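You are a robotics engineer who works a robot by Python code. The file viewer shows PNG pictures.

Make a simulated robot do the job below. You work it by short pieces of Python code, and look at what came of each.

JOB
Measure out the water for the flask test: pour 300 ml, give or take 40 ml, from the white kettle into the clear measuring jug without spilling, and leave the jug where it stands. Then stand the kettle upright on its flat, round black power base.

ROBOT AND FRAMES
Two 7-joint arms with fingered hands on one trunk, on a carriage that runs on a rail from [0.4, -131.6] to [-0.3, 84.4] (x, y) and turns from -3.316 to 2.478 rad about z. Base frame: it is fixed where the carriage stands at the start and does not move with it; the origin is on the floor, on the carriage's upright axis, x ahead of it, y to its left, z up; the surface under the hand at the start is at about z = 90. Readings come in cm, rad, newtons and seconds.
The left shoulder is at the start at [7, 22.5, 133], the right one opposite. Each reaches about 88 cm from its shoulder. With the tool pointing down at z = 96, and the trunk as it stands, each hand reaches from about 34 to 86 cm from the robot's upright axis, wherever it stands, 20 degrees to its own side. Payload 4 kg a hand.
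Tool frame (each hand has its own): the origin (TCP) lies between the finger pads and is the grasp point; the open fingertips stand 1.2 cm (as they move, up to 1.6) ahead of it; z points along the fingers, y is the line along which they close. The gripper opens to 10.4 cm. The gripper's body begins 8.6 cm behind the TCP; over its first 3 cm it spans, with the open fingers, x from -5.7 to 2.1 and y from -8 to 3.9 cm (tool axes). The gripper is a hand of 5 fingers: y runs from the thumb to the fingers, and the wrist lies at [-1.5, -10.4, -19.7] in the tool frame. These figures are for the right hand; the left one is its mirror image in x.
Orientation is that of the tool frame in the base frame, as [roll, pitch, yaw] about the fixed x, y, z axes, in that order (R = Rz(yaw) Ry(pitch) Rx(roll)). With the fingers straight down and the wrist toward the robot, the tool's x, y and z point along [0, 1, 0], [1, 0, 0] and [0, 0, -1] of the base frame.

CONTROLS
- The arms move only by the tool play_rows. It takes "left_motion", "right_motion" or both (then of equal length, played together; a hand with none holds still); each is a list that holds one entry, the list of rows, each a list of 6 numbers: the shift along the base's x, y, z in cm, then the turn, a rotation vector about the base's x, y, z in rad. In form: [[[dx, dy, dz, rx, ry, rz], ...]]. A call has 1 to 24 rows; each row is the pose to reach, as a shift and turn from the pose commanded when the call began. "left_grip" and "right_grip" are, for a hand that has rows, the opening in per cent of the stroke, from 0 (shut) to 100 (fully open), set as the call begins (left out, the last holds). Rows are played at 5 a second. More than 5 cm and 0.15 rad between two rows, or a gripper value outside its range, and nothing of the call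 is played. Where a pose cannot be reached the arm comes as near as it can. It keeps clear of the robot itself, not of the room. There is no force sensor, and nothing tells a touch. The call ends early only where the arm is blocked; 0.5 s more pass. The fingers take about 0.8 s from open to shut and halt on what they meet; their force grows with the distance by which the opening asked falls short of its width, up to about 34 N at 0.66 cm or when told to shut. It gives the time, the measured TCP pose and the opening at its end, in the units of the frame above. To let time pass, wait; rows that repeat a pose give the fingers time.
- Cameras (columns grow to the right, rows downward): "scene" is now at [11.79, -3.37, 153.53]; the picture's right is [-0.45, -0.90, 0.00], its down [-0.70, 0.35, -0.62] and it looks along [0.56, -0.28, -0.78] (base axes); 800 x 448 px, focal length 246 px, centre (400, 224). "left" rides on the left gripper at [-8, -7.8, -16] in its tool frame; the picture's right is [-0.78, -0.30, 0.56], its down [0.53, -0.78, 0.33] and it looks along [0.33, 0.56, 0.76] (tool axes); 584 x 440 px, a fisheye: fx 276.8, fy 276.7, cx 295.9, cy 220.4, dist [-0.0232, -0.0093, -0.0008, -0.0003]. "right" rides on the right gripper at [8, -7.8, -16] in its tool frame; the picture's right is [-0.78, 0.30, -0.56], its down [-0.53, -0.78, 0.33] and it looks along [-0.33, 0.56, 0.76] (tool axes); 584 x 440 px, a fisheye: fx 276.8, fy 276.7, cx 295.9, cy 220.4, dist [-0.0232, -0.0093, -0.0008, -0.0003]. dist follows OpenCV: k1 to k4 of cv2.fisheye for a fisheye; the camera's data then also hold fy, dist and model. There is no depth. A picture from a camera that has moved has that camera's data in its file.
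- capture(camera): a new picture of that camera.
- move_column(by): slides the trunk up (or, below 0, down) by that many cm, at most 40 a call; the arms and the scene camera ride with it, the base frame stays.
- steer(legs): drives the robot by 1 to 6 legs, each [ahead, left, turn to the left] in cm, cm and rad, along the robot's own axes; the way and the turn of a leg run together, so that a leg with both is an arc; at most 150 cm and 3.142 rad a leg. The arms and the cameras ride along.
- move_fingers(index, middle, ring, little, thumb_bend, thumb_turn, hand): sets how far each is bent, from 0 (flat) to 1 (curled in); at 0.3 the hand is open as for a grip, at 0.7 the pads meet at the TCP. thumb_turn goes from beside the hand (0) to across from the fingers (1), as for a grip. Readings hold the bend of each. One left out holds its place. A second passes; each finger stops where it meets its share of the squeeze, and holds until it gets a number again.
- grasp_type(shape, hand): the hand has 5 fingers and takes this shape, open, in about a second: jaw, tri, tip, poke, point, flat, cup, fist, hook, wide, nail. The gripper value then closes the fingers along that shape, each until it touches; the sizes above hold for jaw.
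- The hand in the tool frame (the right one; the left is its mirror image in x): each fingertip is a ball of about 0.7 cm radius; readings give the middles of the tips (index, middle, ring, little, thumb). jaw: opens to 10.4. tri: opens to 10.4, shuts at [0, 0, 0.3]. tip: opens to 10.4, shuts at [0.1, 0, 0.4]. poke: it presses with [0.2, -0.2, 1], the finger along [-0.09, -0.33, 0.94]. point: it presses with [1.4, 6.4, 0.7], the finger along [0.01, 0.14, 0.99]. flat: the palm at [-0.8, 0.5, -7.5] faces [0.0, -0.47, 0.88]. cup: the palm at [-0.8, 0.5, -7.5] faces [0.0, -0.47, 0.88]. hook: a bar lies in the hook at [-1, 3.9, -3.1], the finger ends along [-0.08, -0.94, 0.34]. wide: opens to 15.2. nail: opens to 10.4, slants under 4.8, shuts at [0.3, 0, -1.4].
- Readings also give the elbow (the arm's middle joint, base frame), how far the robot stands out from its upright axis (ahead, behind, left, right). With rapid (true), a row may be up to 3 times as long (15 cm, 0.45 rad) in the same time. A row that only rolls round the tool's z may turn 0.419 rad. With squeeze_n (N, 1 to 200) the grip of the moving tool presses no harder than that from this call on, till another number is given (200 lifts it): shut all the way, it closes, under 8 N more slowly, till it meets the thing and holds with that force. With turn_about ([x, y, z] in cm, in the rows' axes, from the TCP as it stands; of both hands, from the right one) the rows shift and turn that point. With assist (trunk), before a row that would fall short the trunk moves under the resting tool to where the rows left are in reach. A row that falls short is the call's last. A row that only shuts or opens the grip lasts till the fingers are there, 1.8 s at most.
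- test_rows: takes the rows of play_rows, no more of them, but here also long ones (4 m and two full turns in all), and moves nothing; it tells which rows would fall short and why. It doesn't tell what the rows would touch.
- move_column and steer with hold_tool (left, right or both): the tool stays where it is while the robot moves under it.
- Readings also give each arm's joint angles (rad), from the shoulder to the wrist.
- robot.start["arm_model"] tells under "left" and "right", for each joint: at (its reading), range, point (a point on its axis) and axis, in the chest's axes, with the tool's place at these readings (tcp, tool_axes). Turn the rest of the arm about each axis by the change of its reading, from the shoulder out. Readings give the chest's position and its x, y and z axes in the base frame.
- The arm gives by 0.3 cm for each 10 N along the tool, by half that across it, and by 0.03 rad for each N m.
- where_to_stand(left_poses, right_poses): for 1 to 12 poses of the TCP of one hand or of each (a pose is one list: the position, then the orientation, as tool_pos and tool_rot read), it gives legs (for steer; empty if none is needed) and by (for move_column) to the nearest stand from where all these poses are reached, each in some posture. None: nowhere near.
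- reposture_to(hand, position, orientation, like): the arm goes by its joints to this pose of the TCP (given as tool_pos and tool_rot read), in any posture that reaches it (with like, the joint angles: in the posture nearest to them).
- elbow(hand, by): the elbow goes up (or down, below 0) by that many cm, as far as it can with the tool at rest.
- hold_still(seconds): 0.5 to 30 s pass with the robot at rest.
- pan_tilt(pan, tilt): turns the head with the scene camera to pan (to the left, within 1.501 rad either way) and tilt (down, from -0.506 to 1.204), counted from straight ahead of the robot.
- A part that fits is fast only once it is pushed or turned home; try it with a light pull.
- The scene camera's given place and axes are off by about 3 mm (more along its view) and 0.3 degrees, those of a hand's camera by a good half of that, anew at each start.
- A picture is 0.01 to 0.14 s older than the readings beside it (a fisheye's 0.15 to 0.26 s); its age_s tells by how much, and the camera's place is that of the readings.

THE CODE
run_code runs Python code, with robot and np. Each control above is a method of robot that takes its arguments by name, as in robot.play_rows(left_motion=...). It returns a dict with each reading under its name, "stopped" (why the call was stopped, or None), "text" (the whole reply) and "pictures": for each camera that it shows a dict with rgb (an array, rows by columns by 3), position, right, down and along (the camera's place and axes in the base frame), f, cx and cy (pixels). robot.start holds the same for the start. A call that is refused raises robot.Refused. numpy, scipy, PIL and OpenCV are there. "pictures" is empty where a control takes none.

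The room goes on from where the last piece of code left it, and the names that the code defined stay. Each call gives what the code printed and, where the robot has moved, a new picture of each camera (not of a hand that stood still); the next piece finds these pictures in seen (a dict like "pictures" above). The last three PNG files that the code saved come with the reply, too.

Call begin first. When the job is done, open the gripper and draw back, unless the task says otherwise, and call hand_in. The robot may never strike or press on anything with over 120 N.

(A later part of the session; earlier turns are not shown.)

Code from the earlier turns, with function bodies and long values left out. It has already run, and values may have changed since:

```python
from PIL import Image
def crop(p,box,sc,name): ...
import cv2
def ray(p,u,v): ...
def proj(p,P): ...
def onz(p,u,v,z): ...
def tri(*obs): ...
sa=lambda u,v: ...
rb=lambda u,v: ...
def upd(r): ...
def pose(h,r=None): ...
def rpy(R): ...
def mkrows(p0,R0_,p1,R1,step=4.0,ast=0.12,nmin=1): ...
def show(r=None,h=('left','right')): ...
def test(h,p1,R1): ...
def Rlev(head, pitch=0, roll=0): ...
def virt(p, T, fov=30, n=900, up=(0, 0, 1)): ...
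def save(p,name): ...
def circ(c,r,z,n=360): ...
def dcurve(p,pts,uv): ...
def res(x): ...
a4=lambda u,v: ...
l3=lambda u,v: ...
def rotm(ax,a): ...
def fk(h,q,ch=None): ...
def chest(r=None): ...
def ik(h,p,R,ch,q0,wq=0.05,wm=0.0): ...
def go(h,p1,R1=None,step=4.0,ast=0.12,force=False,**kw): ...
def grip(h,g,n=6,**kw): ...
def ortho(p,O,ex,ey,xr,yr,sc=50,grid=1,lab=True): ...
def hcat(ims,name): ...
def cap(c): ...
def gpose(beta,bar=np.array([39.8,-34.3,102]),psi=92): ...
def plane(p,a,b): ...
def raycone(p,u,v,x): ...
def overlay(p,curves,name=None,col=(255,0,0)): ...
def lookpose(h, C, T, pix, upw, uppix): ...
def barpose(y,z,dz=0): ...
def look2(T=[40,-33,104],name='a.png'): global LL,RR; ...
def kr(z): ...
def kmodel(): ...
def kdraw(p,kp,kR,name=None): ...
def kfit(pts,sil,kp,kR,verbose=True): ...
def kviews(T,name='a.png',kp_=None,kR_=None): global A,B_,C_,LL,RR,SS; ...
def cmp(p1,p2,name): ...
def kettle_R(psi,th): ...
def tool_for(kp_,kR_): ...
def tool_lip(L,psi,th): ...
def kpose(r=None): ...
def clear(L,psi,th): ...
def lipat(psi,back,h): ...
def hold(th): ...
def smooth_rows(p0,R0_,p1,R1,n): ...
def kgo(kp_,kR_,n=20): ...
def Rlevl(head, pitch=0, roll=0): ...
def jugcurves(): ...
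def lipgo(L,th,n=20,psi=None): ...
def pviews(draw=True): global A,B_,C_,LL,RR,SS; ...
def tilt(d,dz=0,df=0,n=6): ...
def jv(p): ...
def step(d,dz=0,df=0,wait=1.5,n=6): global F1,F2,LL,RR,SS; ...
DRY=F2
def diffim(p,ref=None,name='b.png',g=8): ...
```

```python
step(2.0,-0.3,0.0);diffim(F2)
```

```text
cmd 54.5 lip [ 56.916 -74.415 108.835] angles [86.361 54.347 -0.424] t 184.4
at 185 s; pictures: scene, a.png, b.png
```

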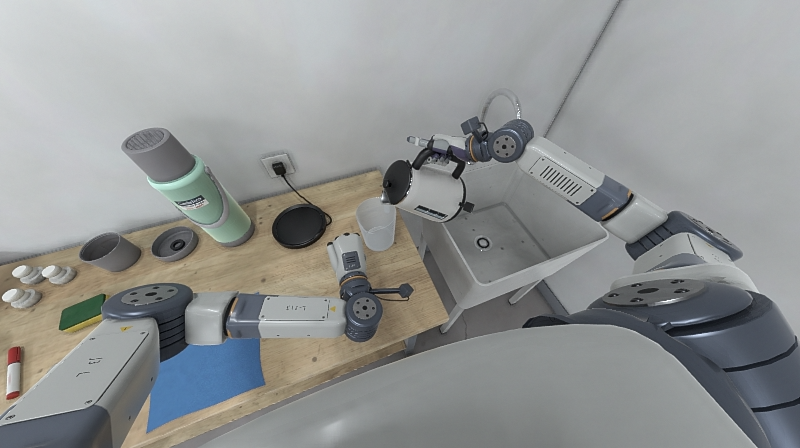

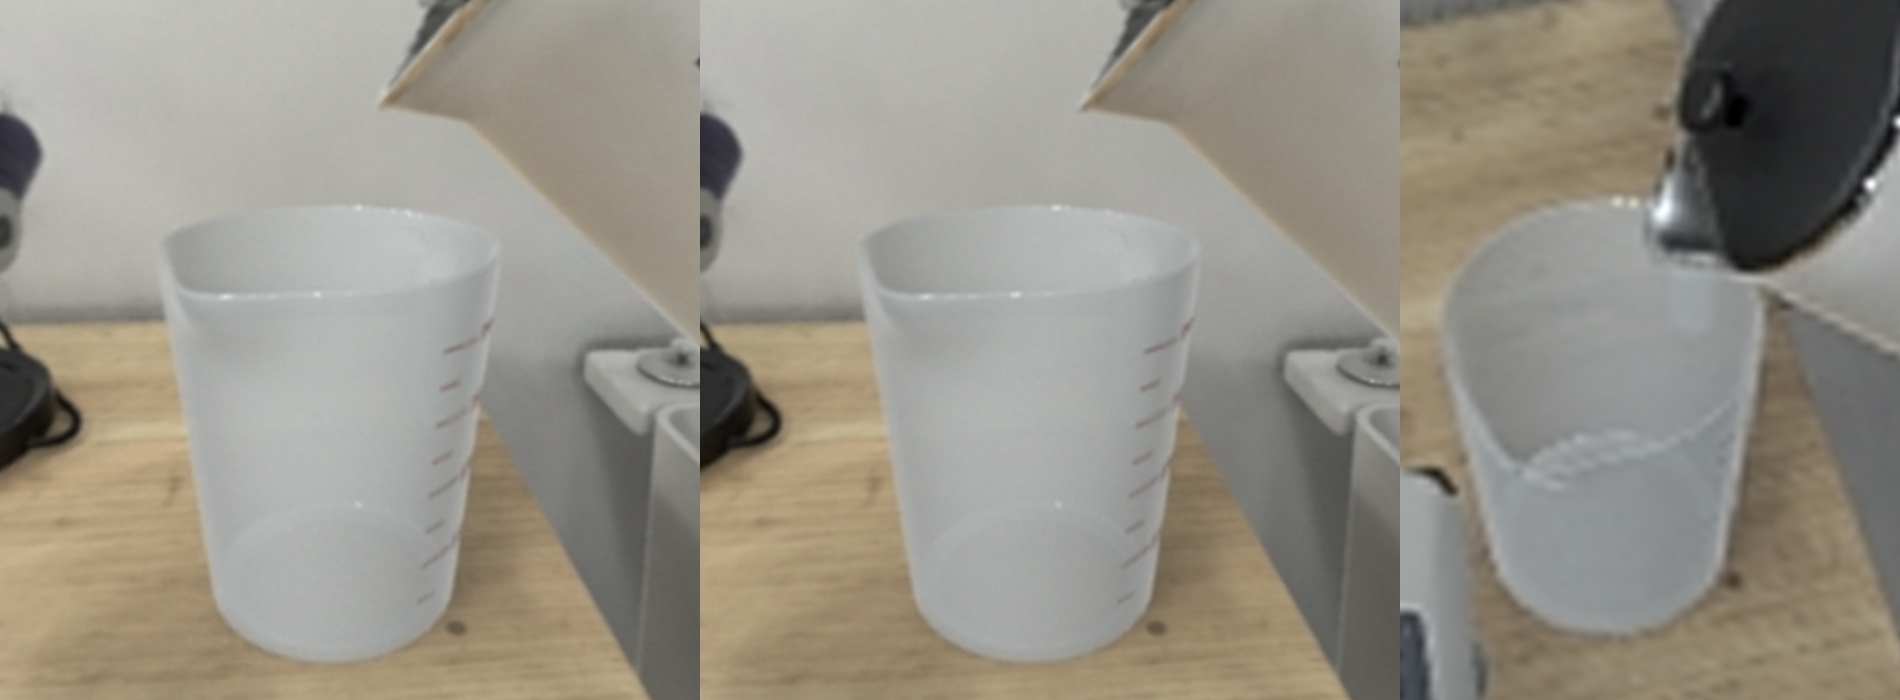

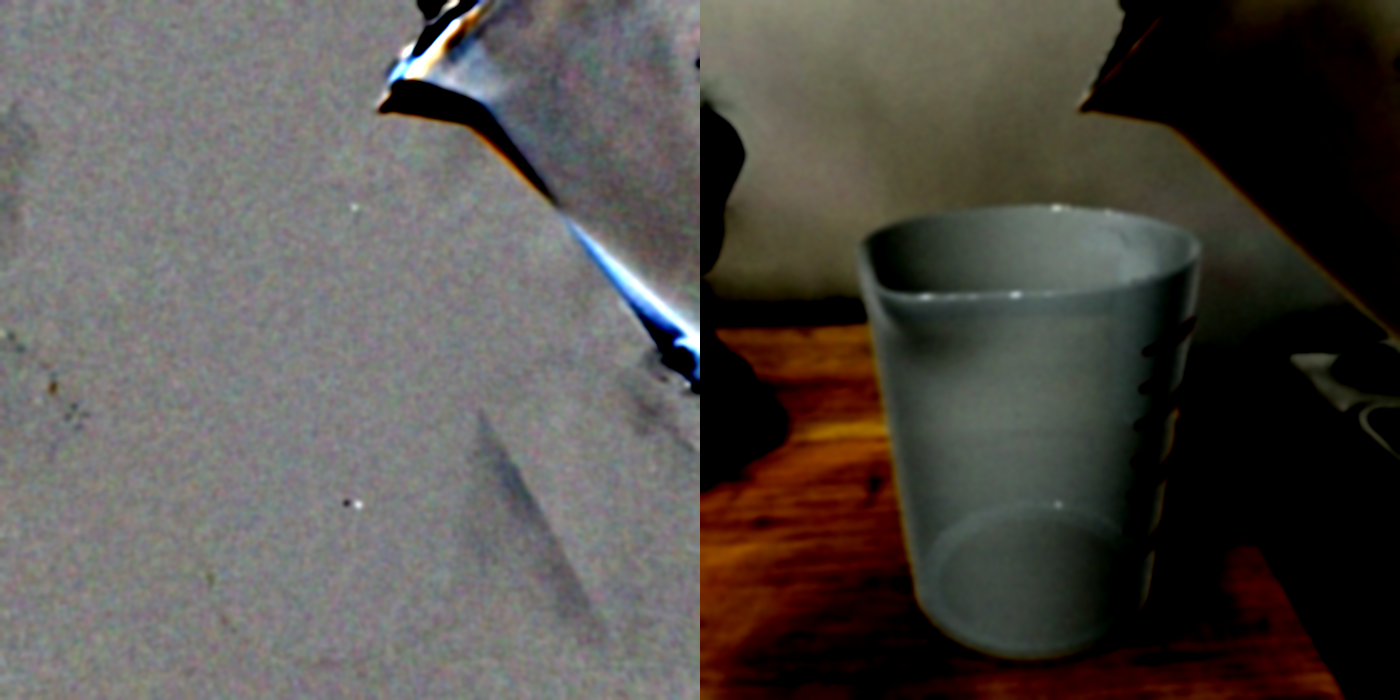

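```python
step(2.0,-0.3,0.0);diffim(F2)
```

```text
cmd 56.5 lip [ 56.903 -74.32  108.449] angles [86.457 56.712 -0.426] t 187.7
at 188 s; pictures: scene, right, a.png, b.png
```

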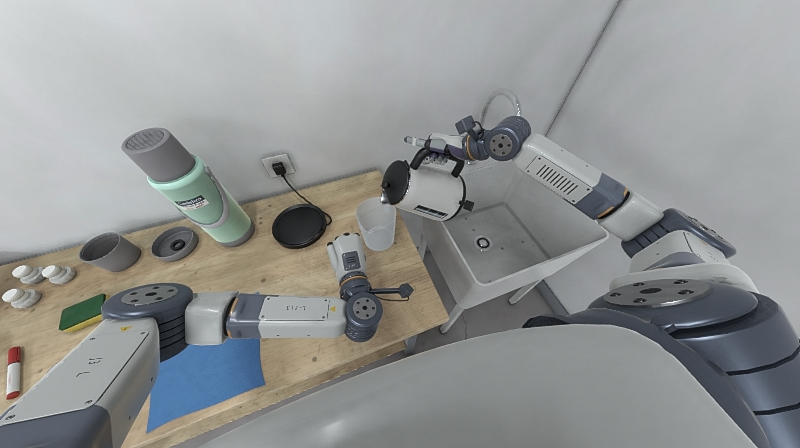

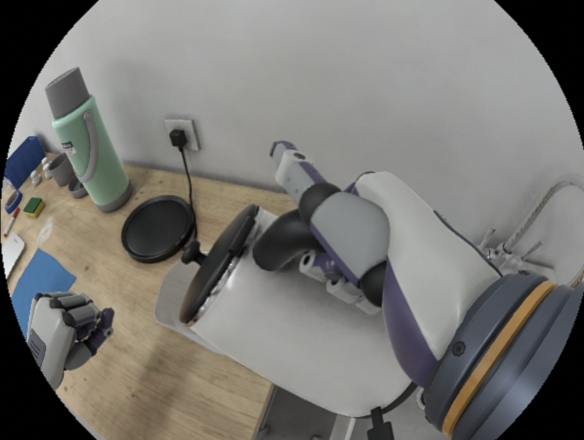

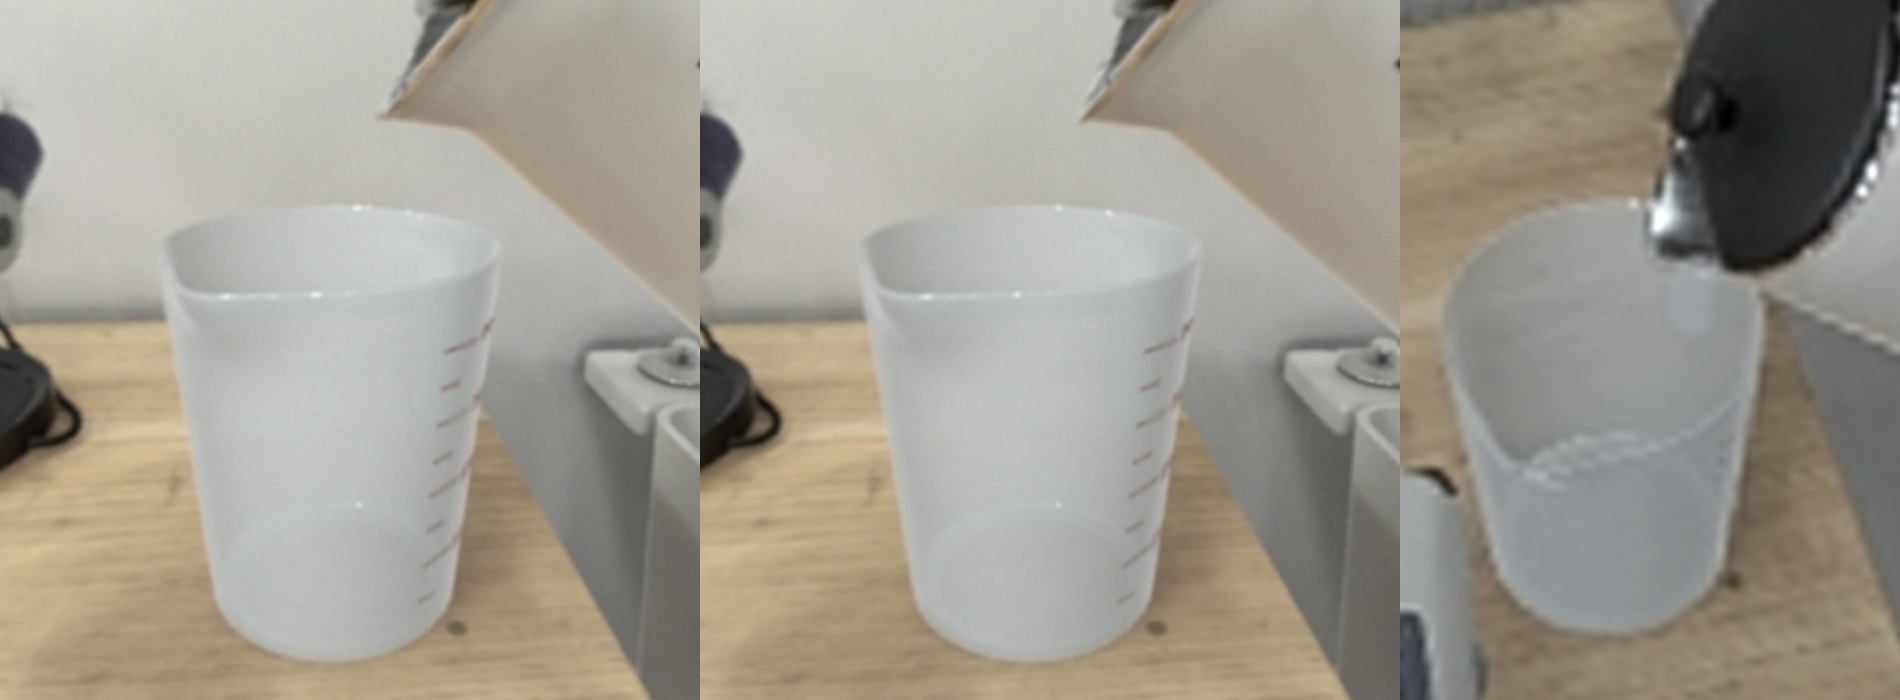

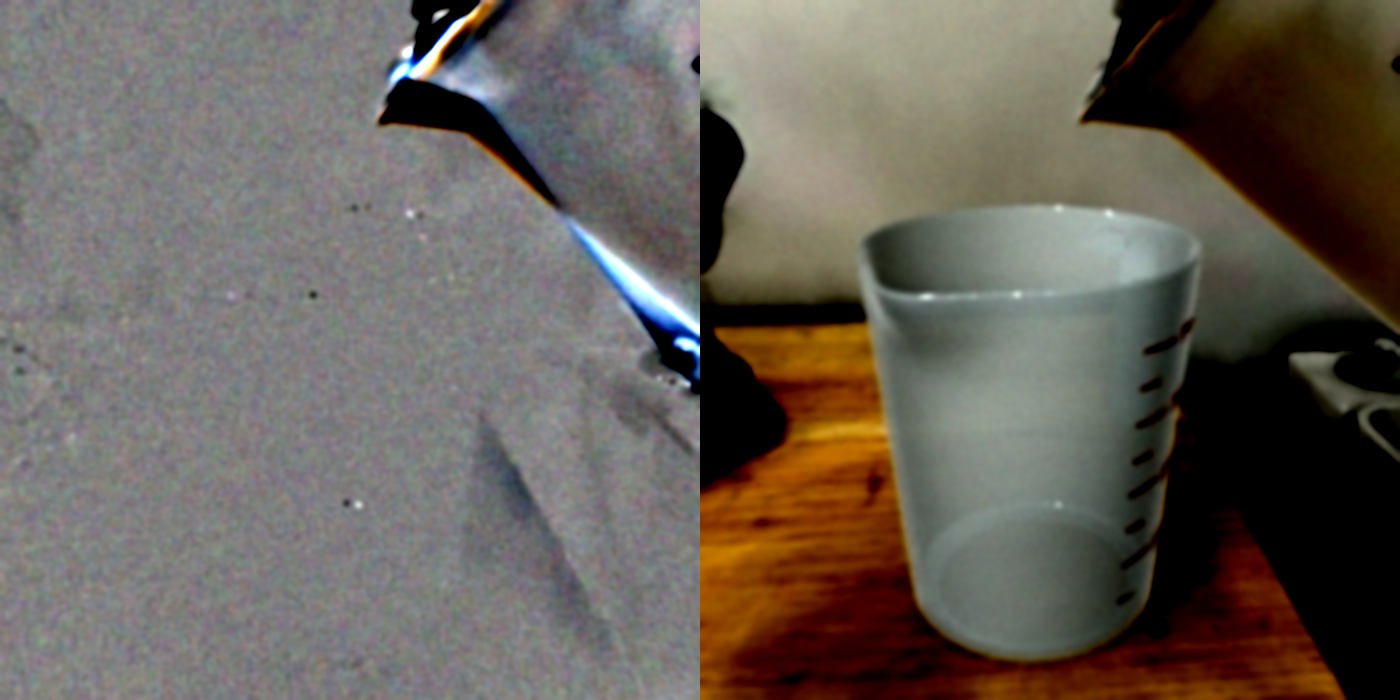

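```python
step(2.0,-0.2,0.0);diffim(F2)
```

```text
cmd 58.5 lip [ 56.822 -74.339 108.307] angles [86.439 58.27  -0.406] t 190.6
at 191 s; pictures: scene, right, a.png, b.png
```

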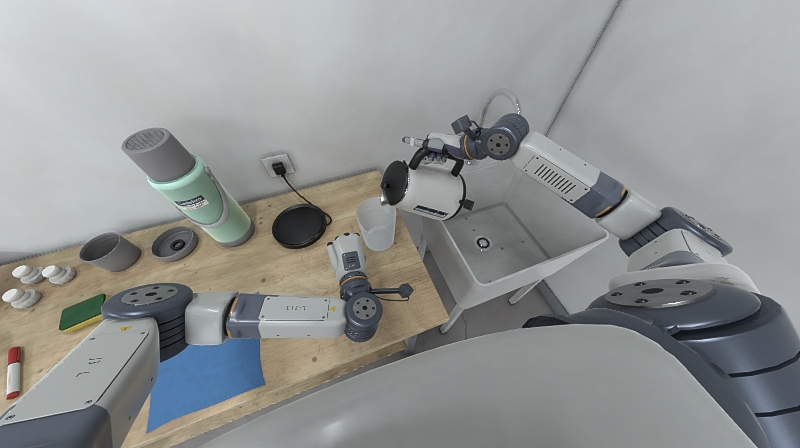

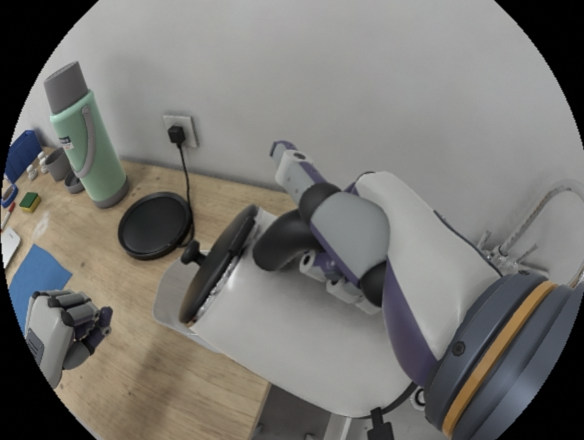

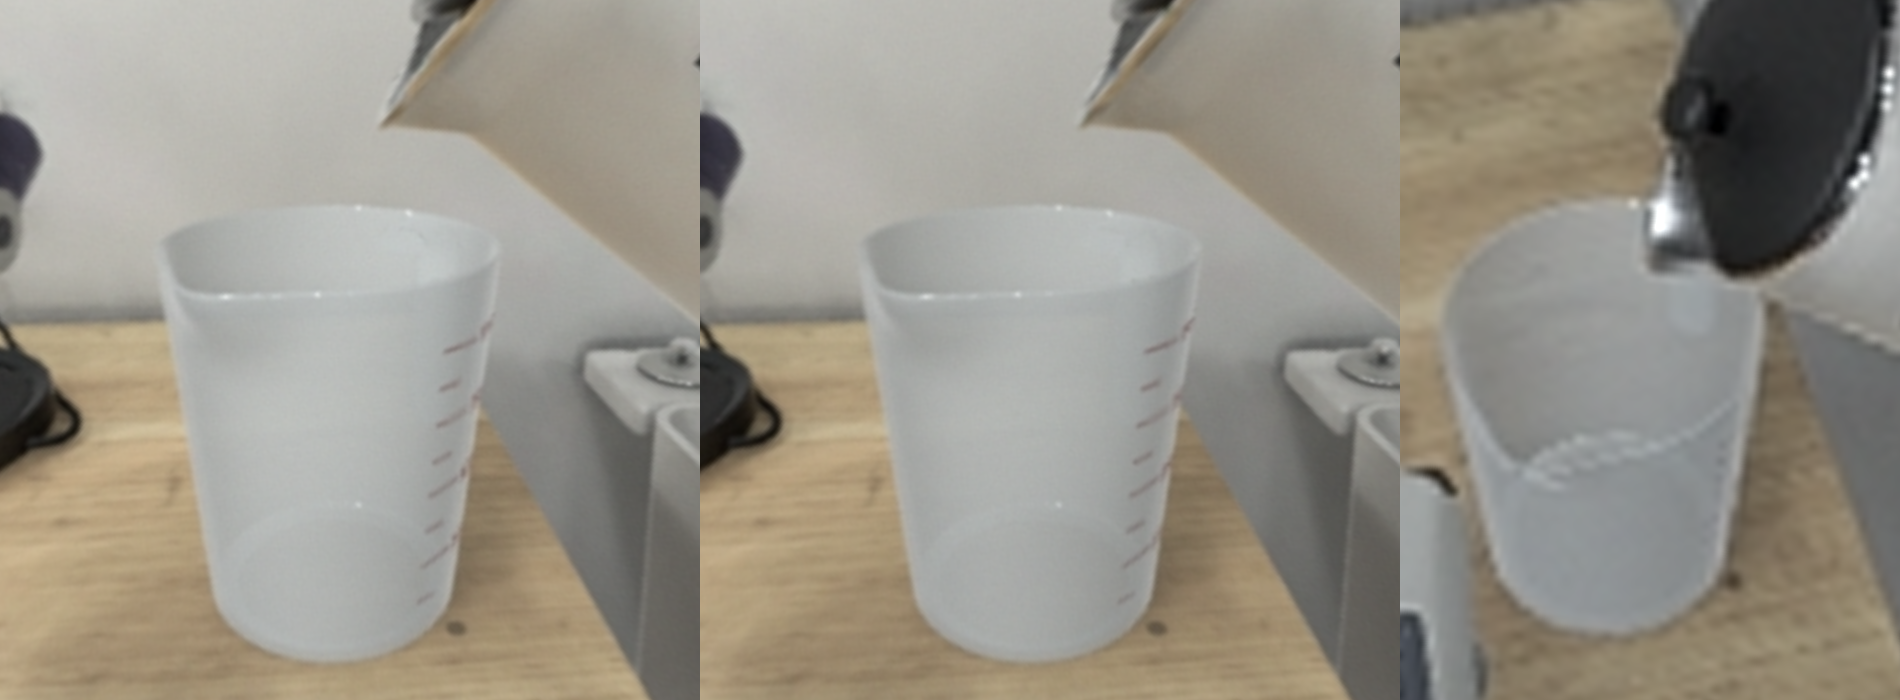

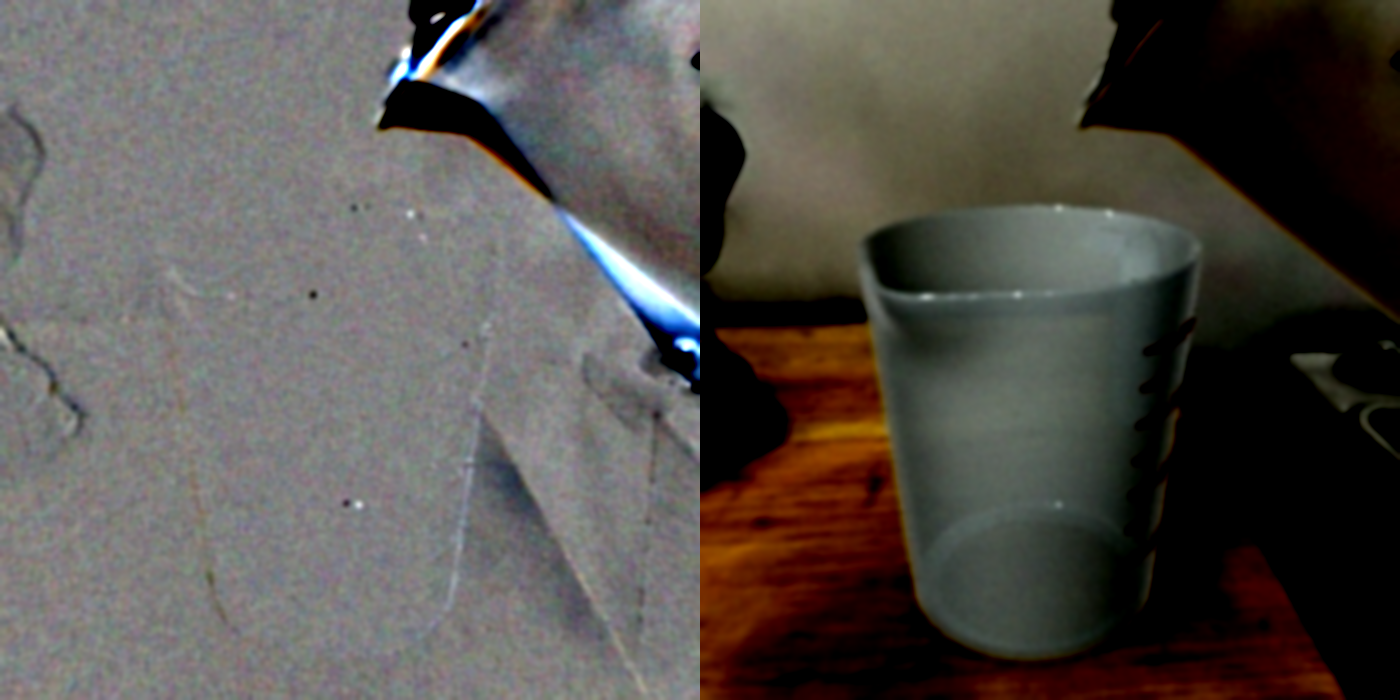

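```python
step(2.0,-0.2,0.0);diffim(F2)
```

```text
cmd 60.5 lip [ 56.851 -74.269 108.216] angles [87.021 60.356 -0.193] t 193.6
at 194 s; pictures: scene, right, a.png, b.png
```

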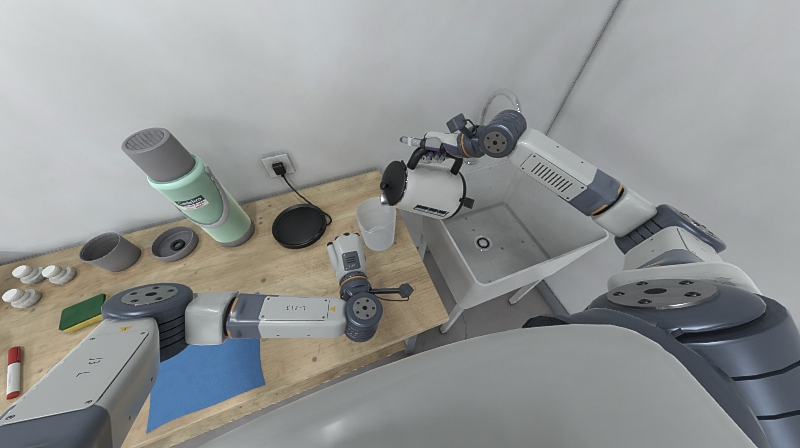

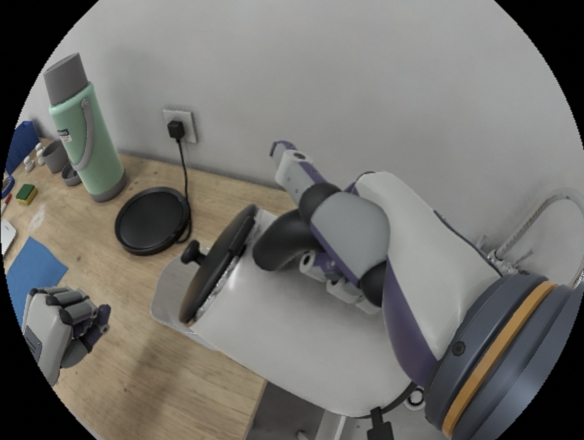

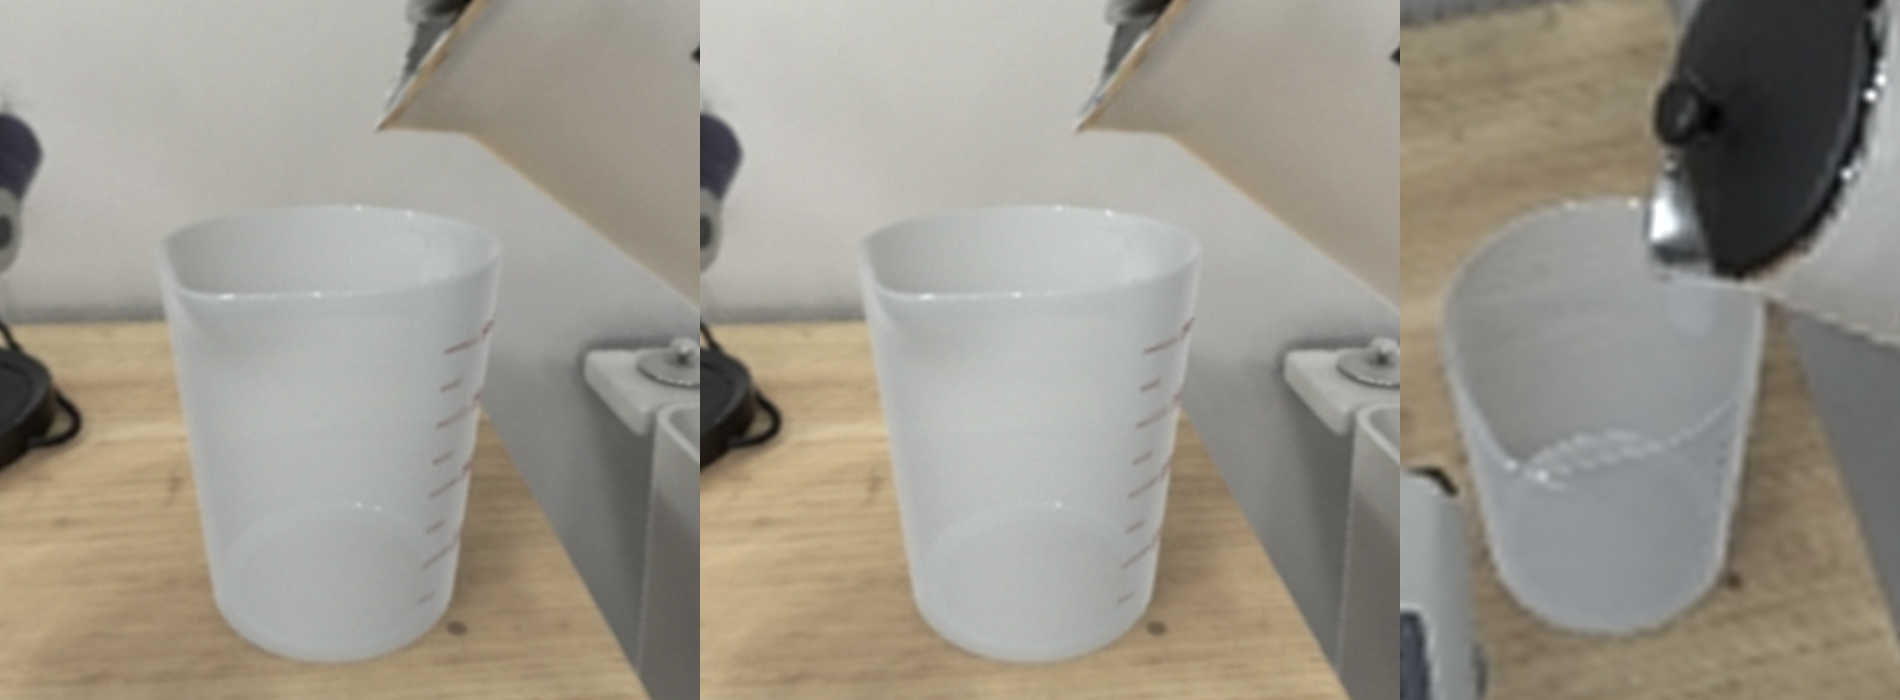

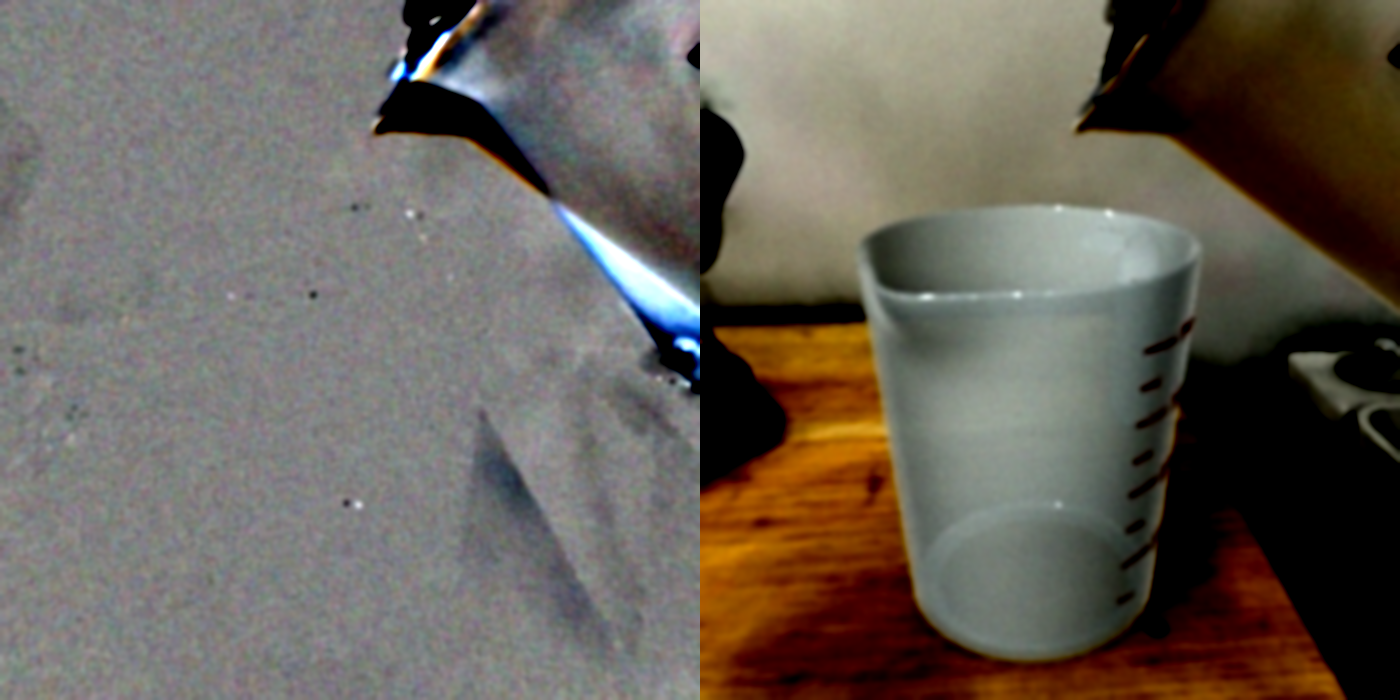

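```python
step(2.0,-0.2,0.0);diffim(F2)
```

```text
cmd 62.5 lip [ 56.756 -74.421 107.937] angles [86.546 62.526 -0.574] t 196.7
at 197 s; pictures: scene, right, a.png, b.png
```

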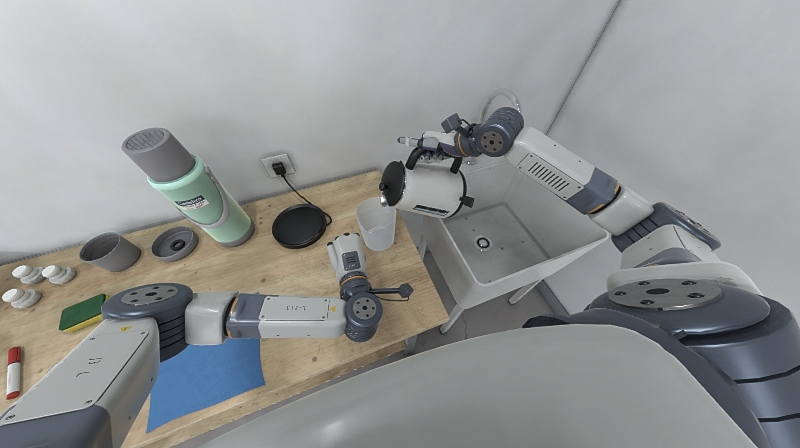

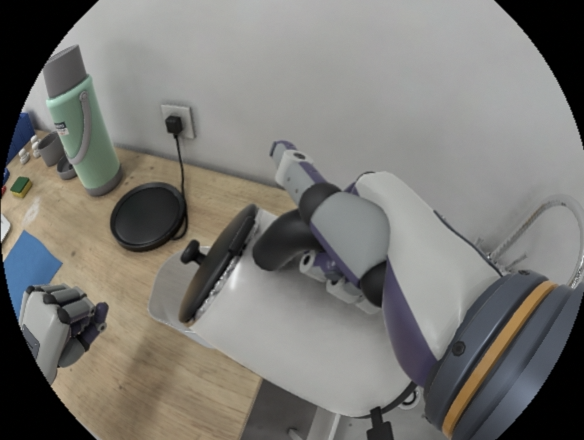

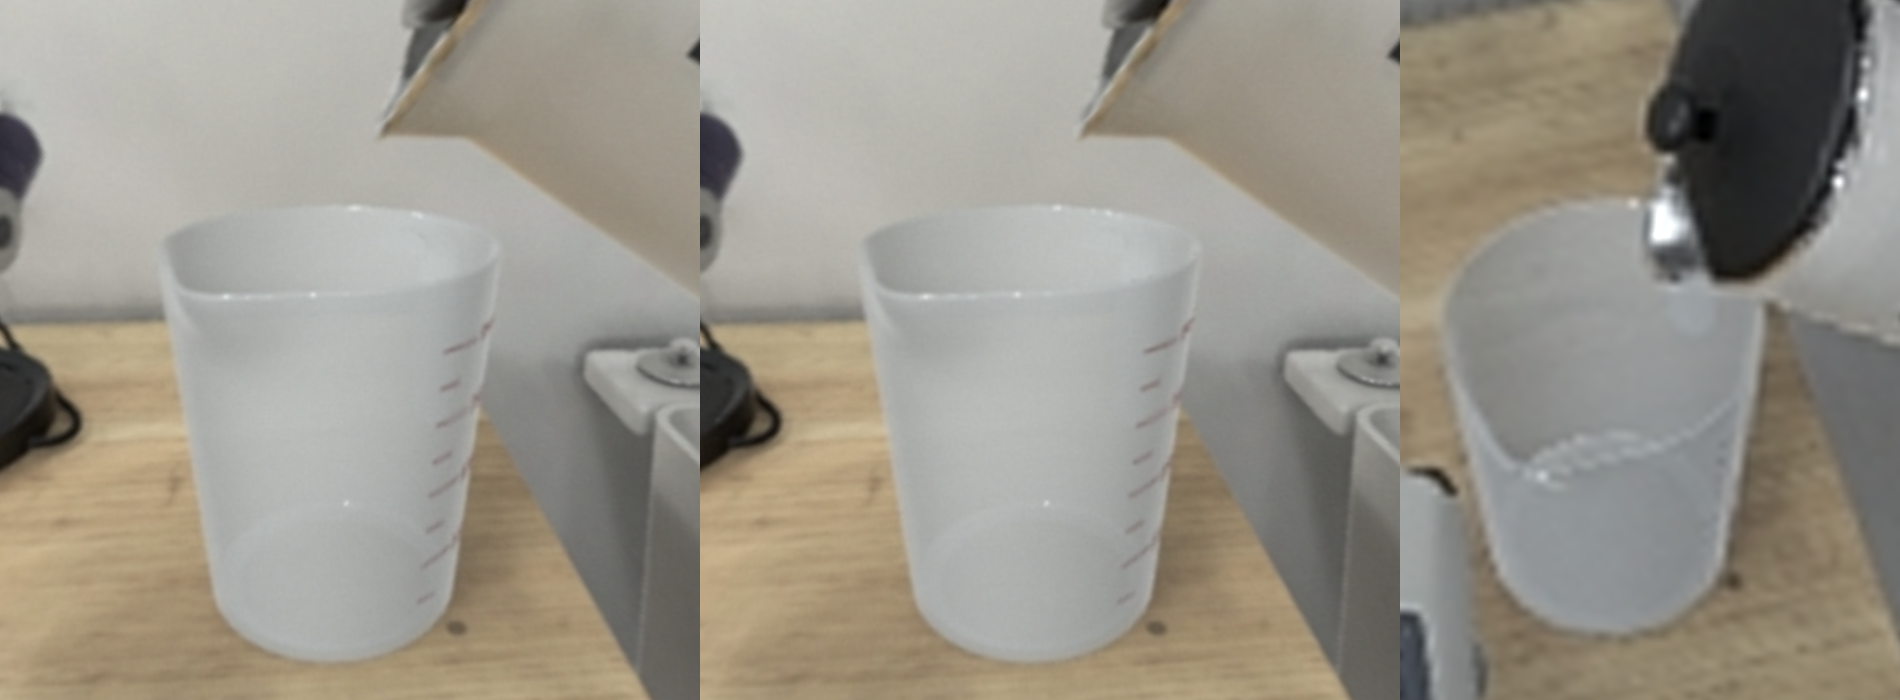

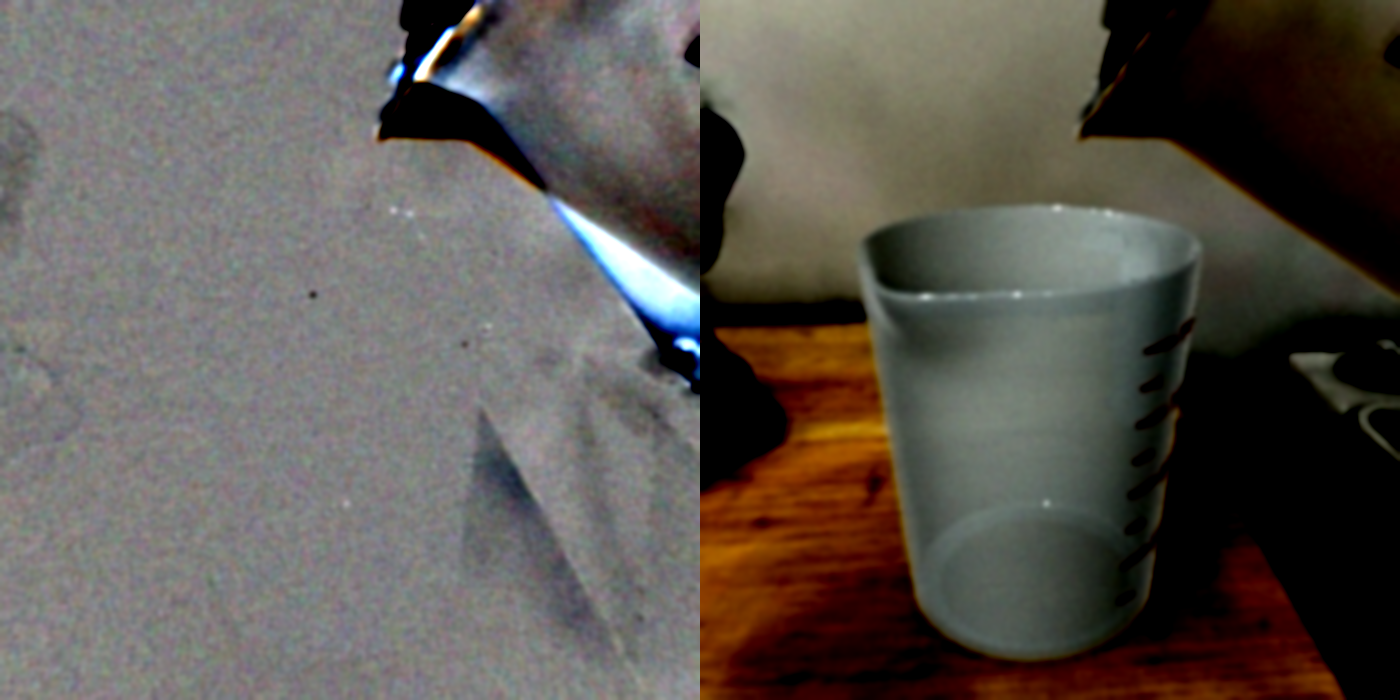

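```python
step(2.0,-0.15,0.0);diffim(F2);show(h='right')
```

```text
cmd 64.5 lip [ 56.939 -74.322 107.79 ] angles [86.182 64.467 -0.948] t 199.7
right [55.9, -83.78, 118.55] [3.066, -0.514, 1.618] w 0.16 q [0.529, 1.019, -0.504, 1.981, 1.094, -0.977, 0.796] elb [17.96, -111.61, 126.46]
t 199.7 base [0.34, -60.68, -0.006] chest [0.42, -60.77, 141.82]
at 200 s; pictures: scene, right, a.png, b.png
```

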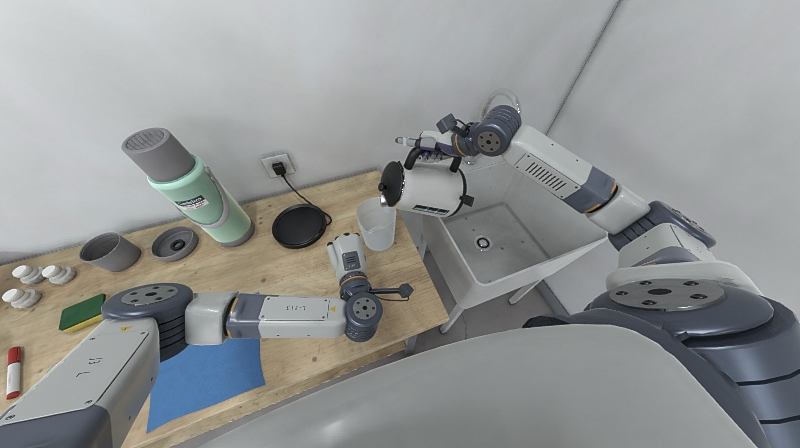

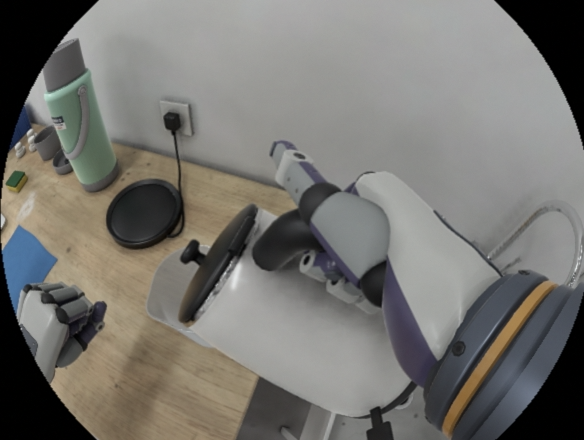

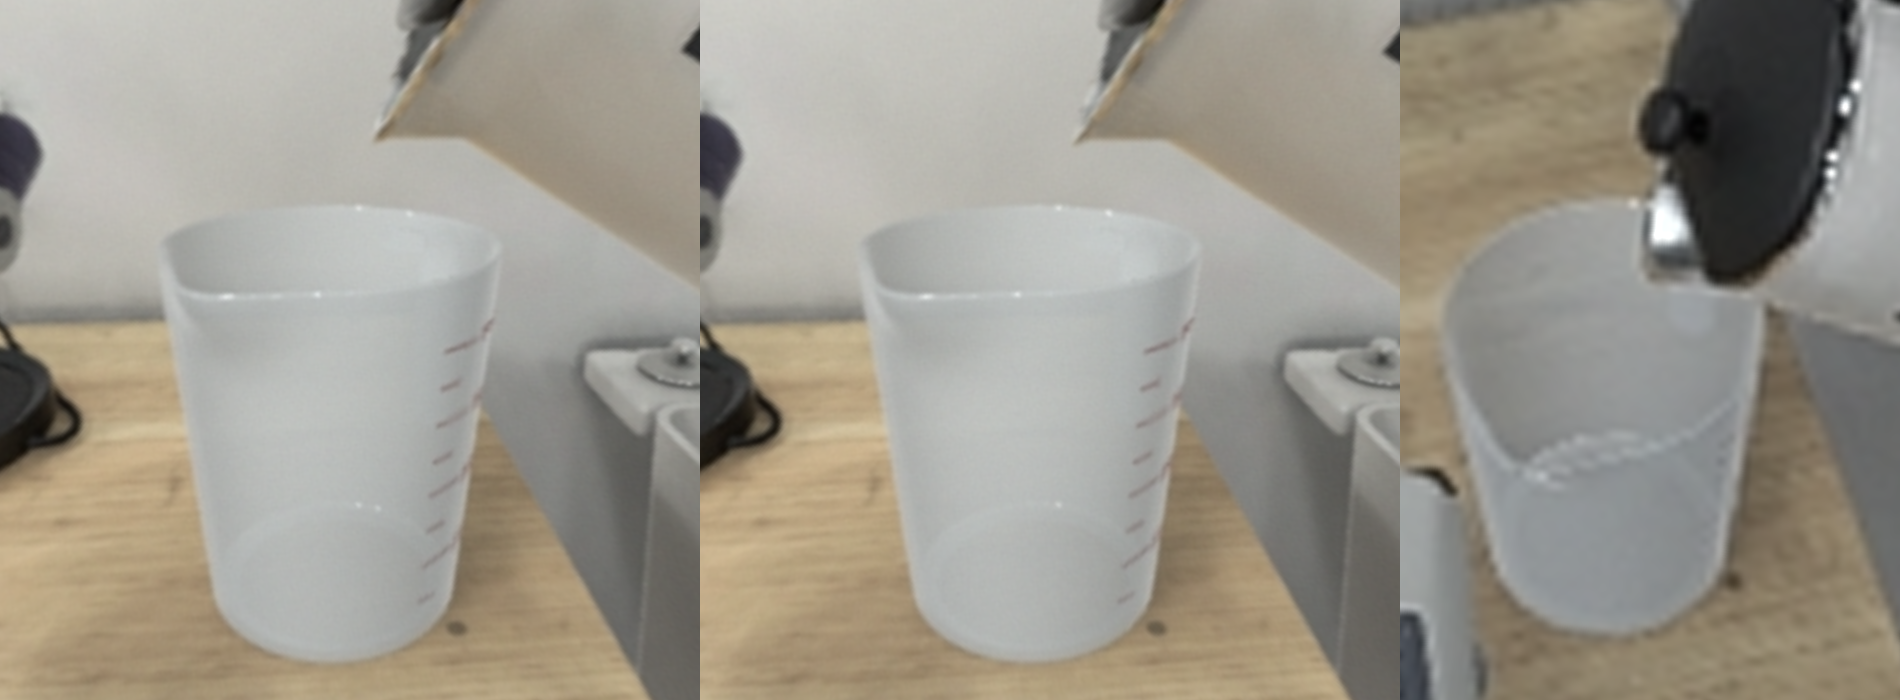

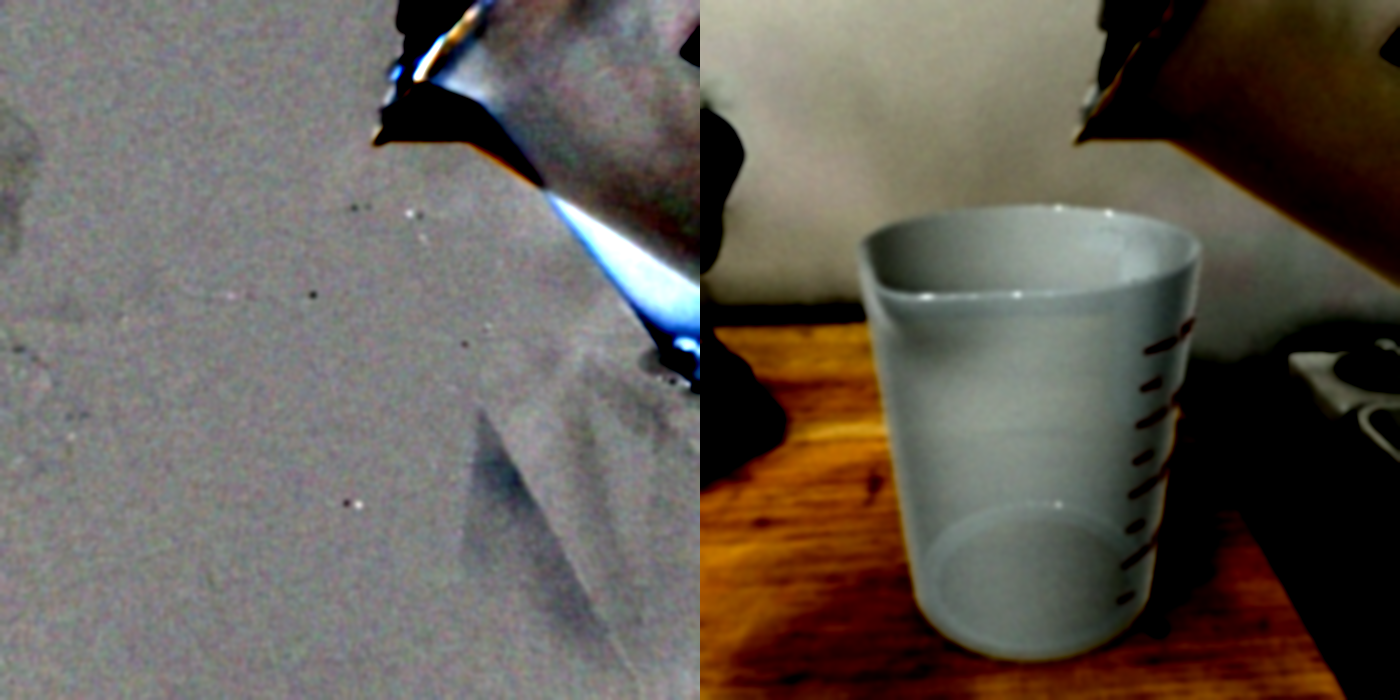

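```python
step(2.0,-0.15,0.0);diffim(F2)
```

```text
cmd 66.5 lip [ 56.814 -74.407 107.67 ] angles [86.377 66.738 -0.437] t 202.8
at 203 s; pictures: scene, right, a.png, b.png
```

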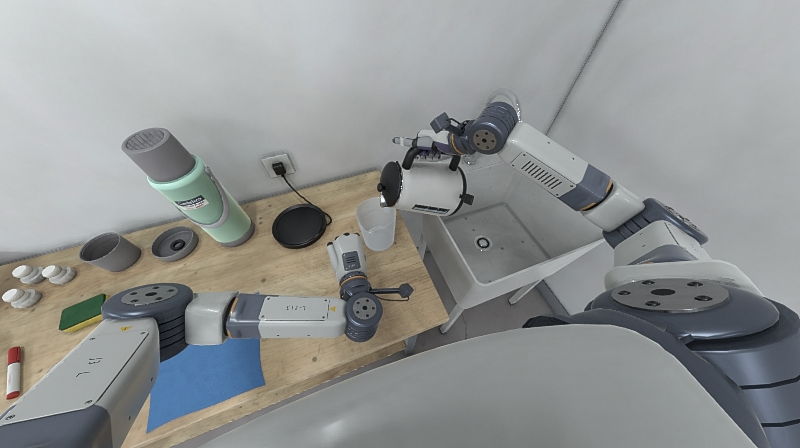

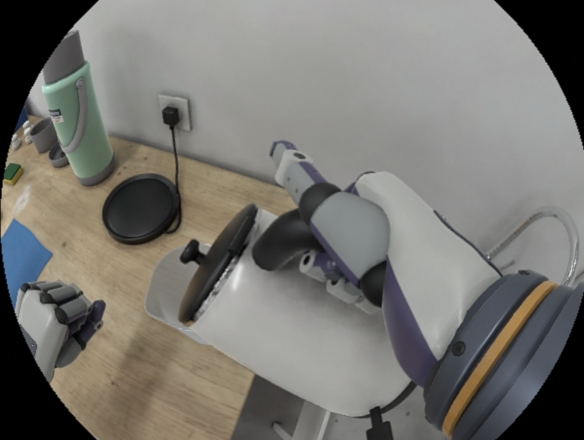

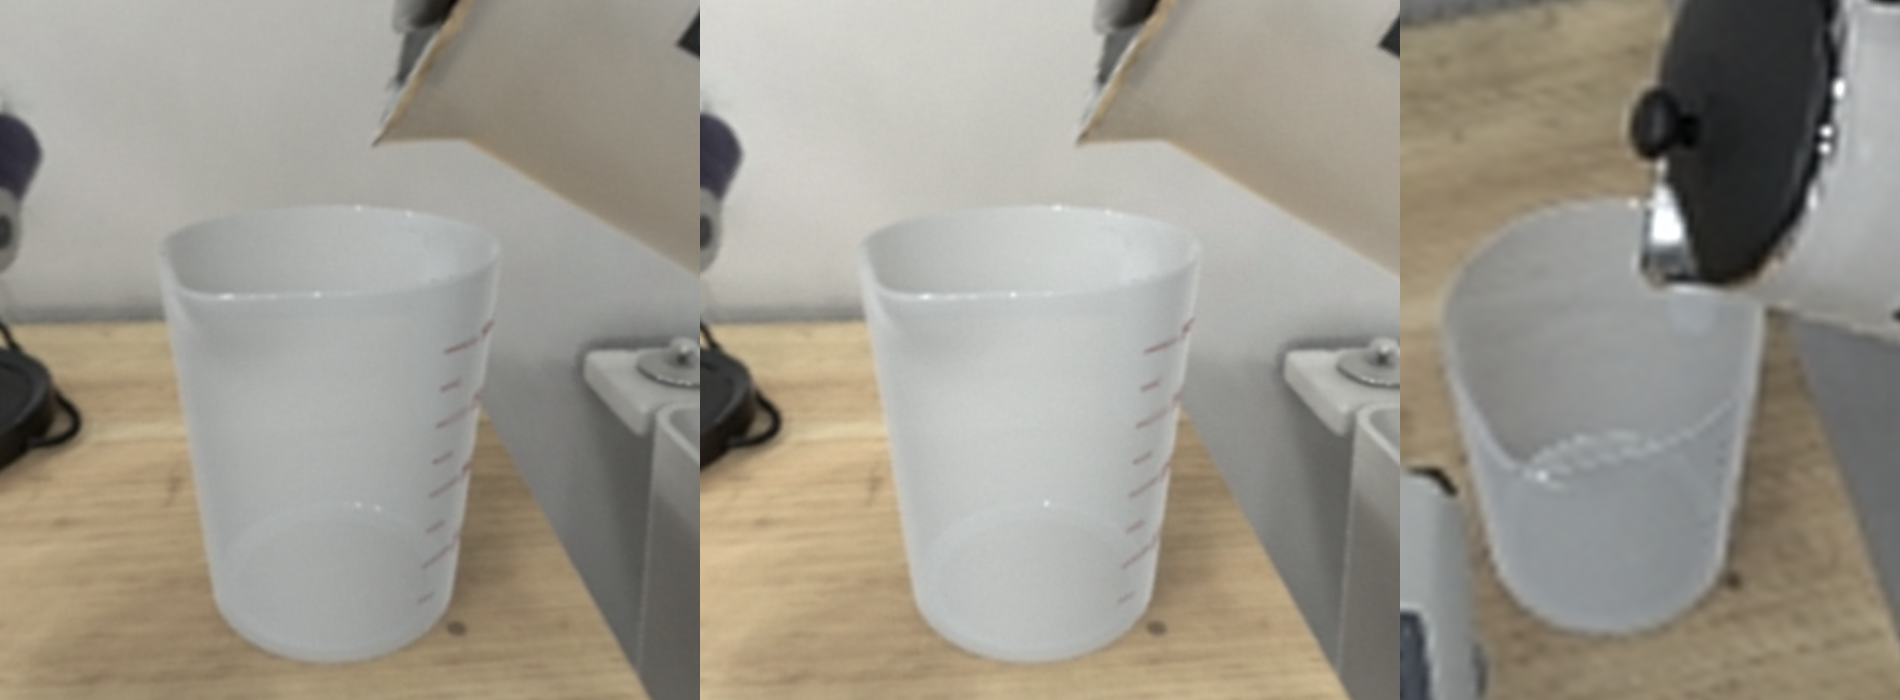

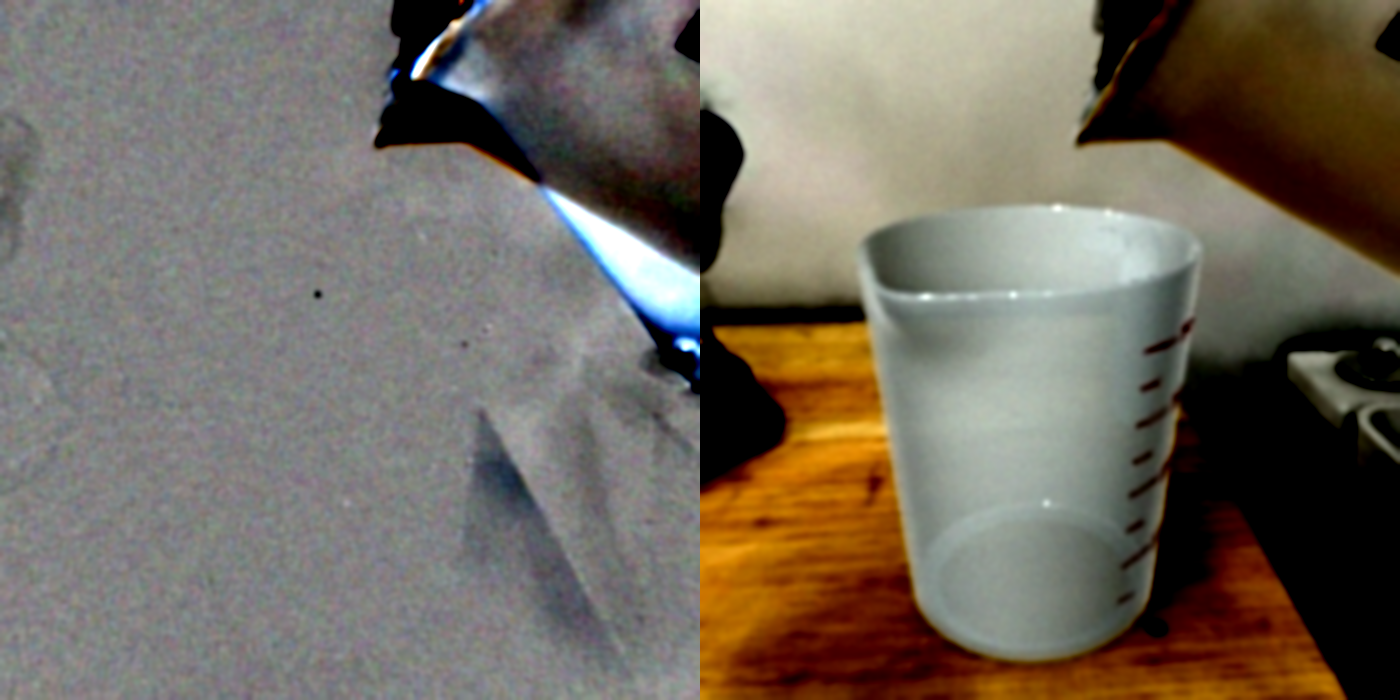

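```python
DRY=F2
step(2.0,-0.15,0.0);diffim(F2)
```

```text
cmd 68.5 lip [ 56.876 -74.362 107.361] angles [85.761 68.675 -0.979] t 205.7
at 206 s; pictures: scene, right, a.png, b.png
```

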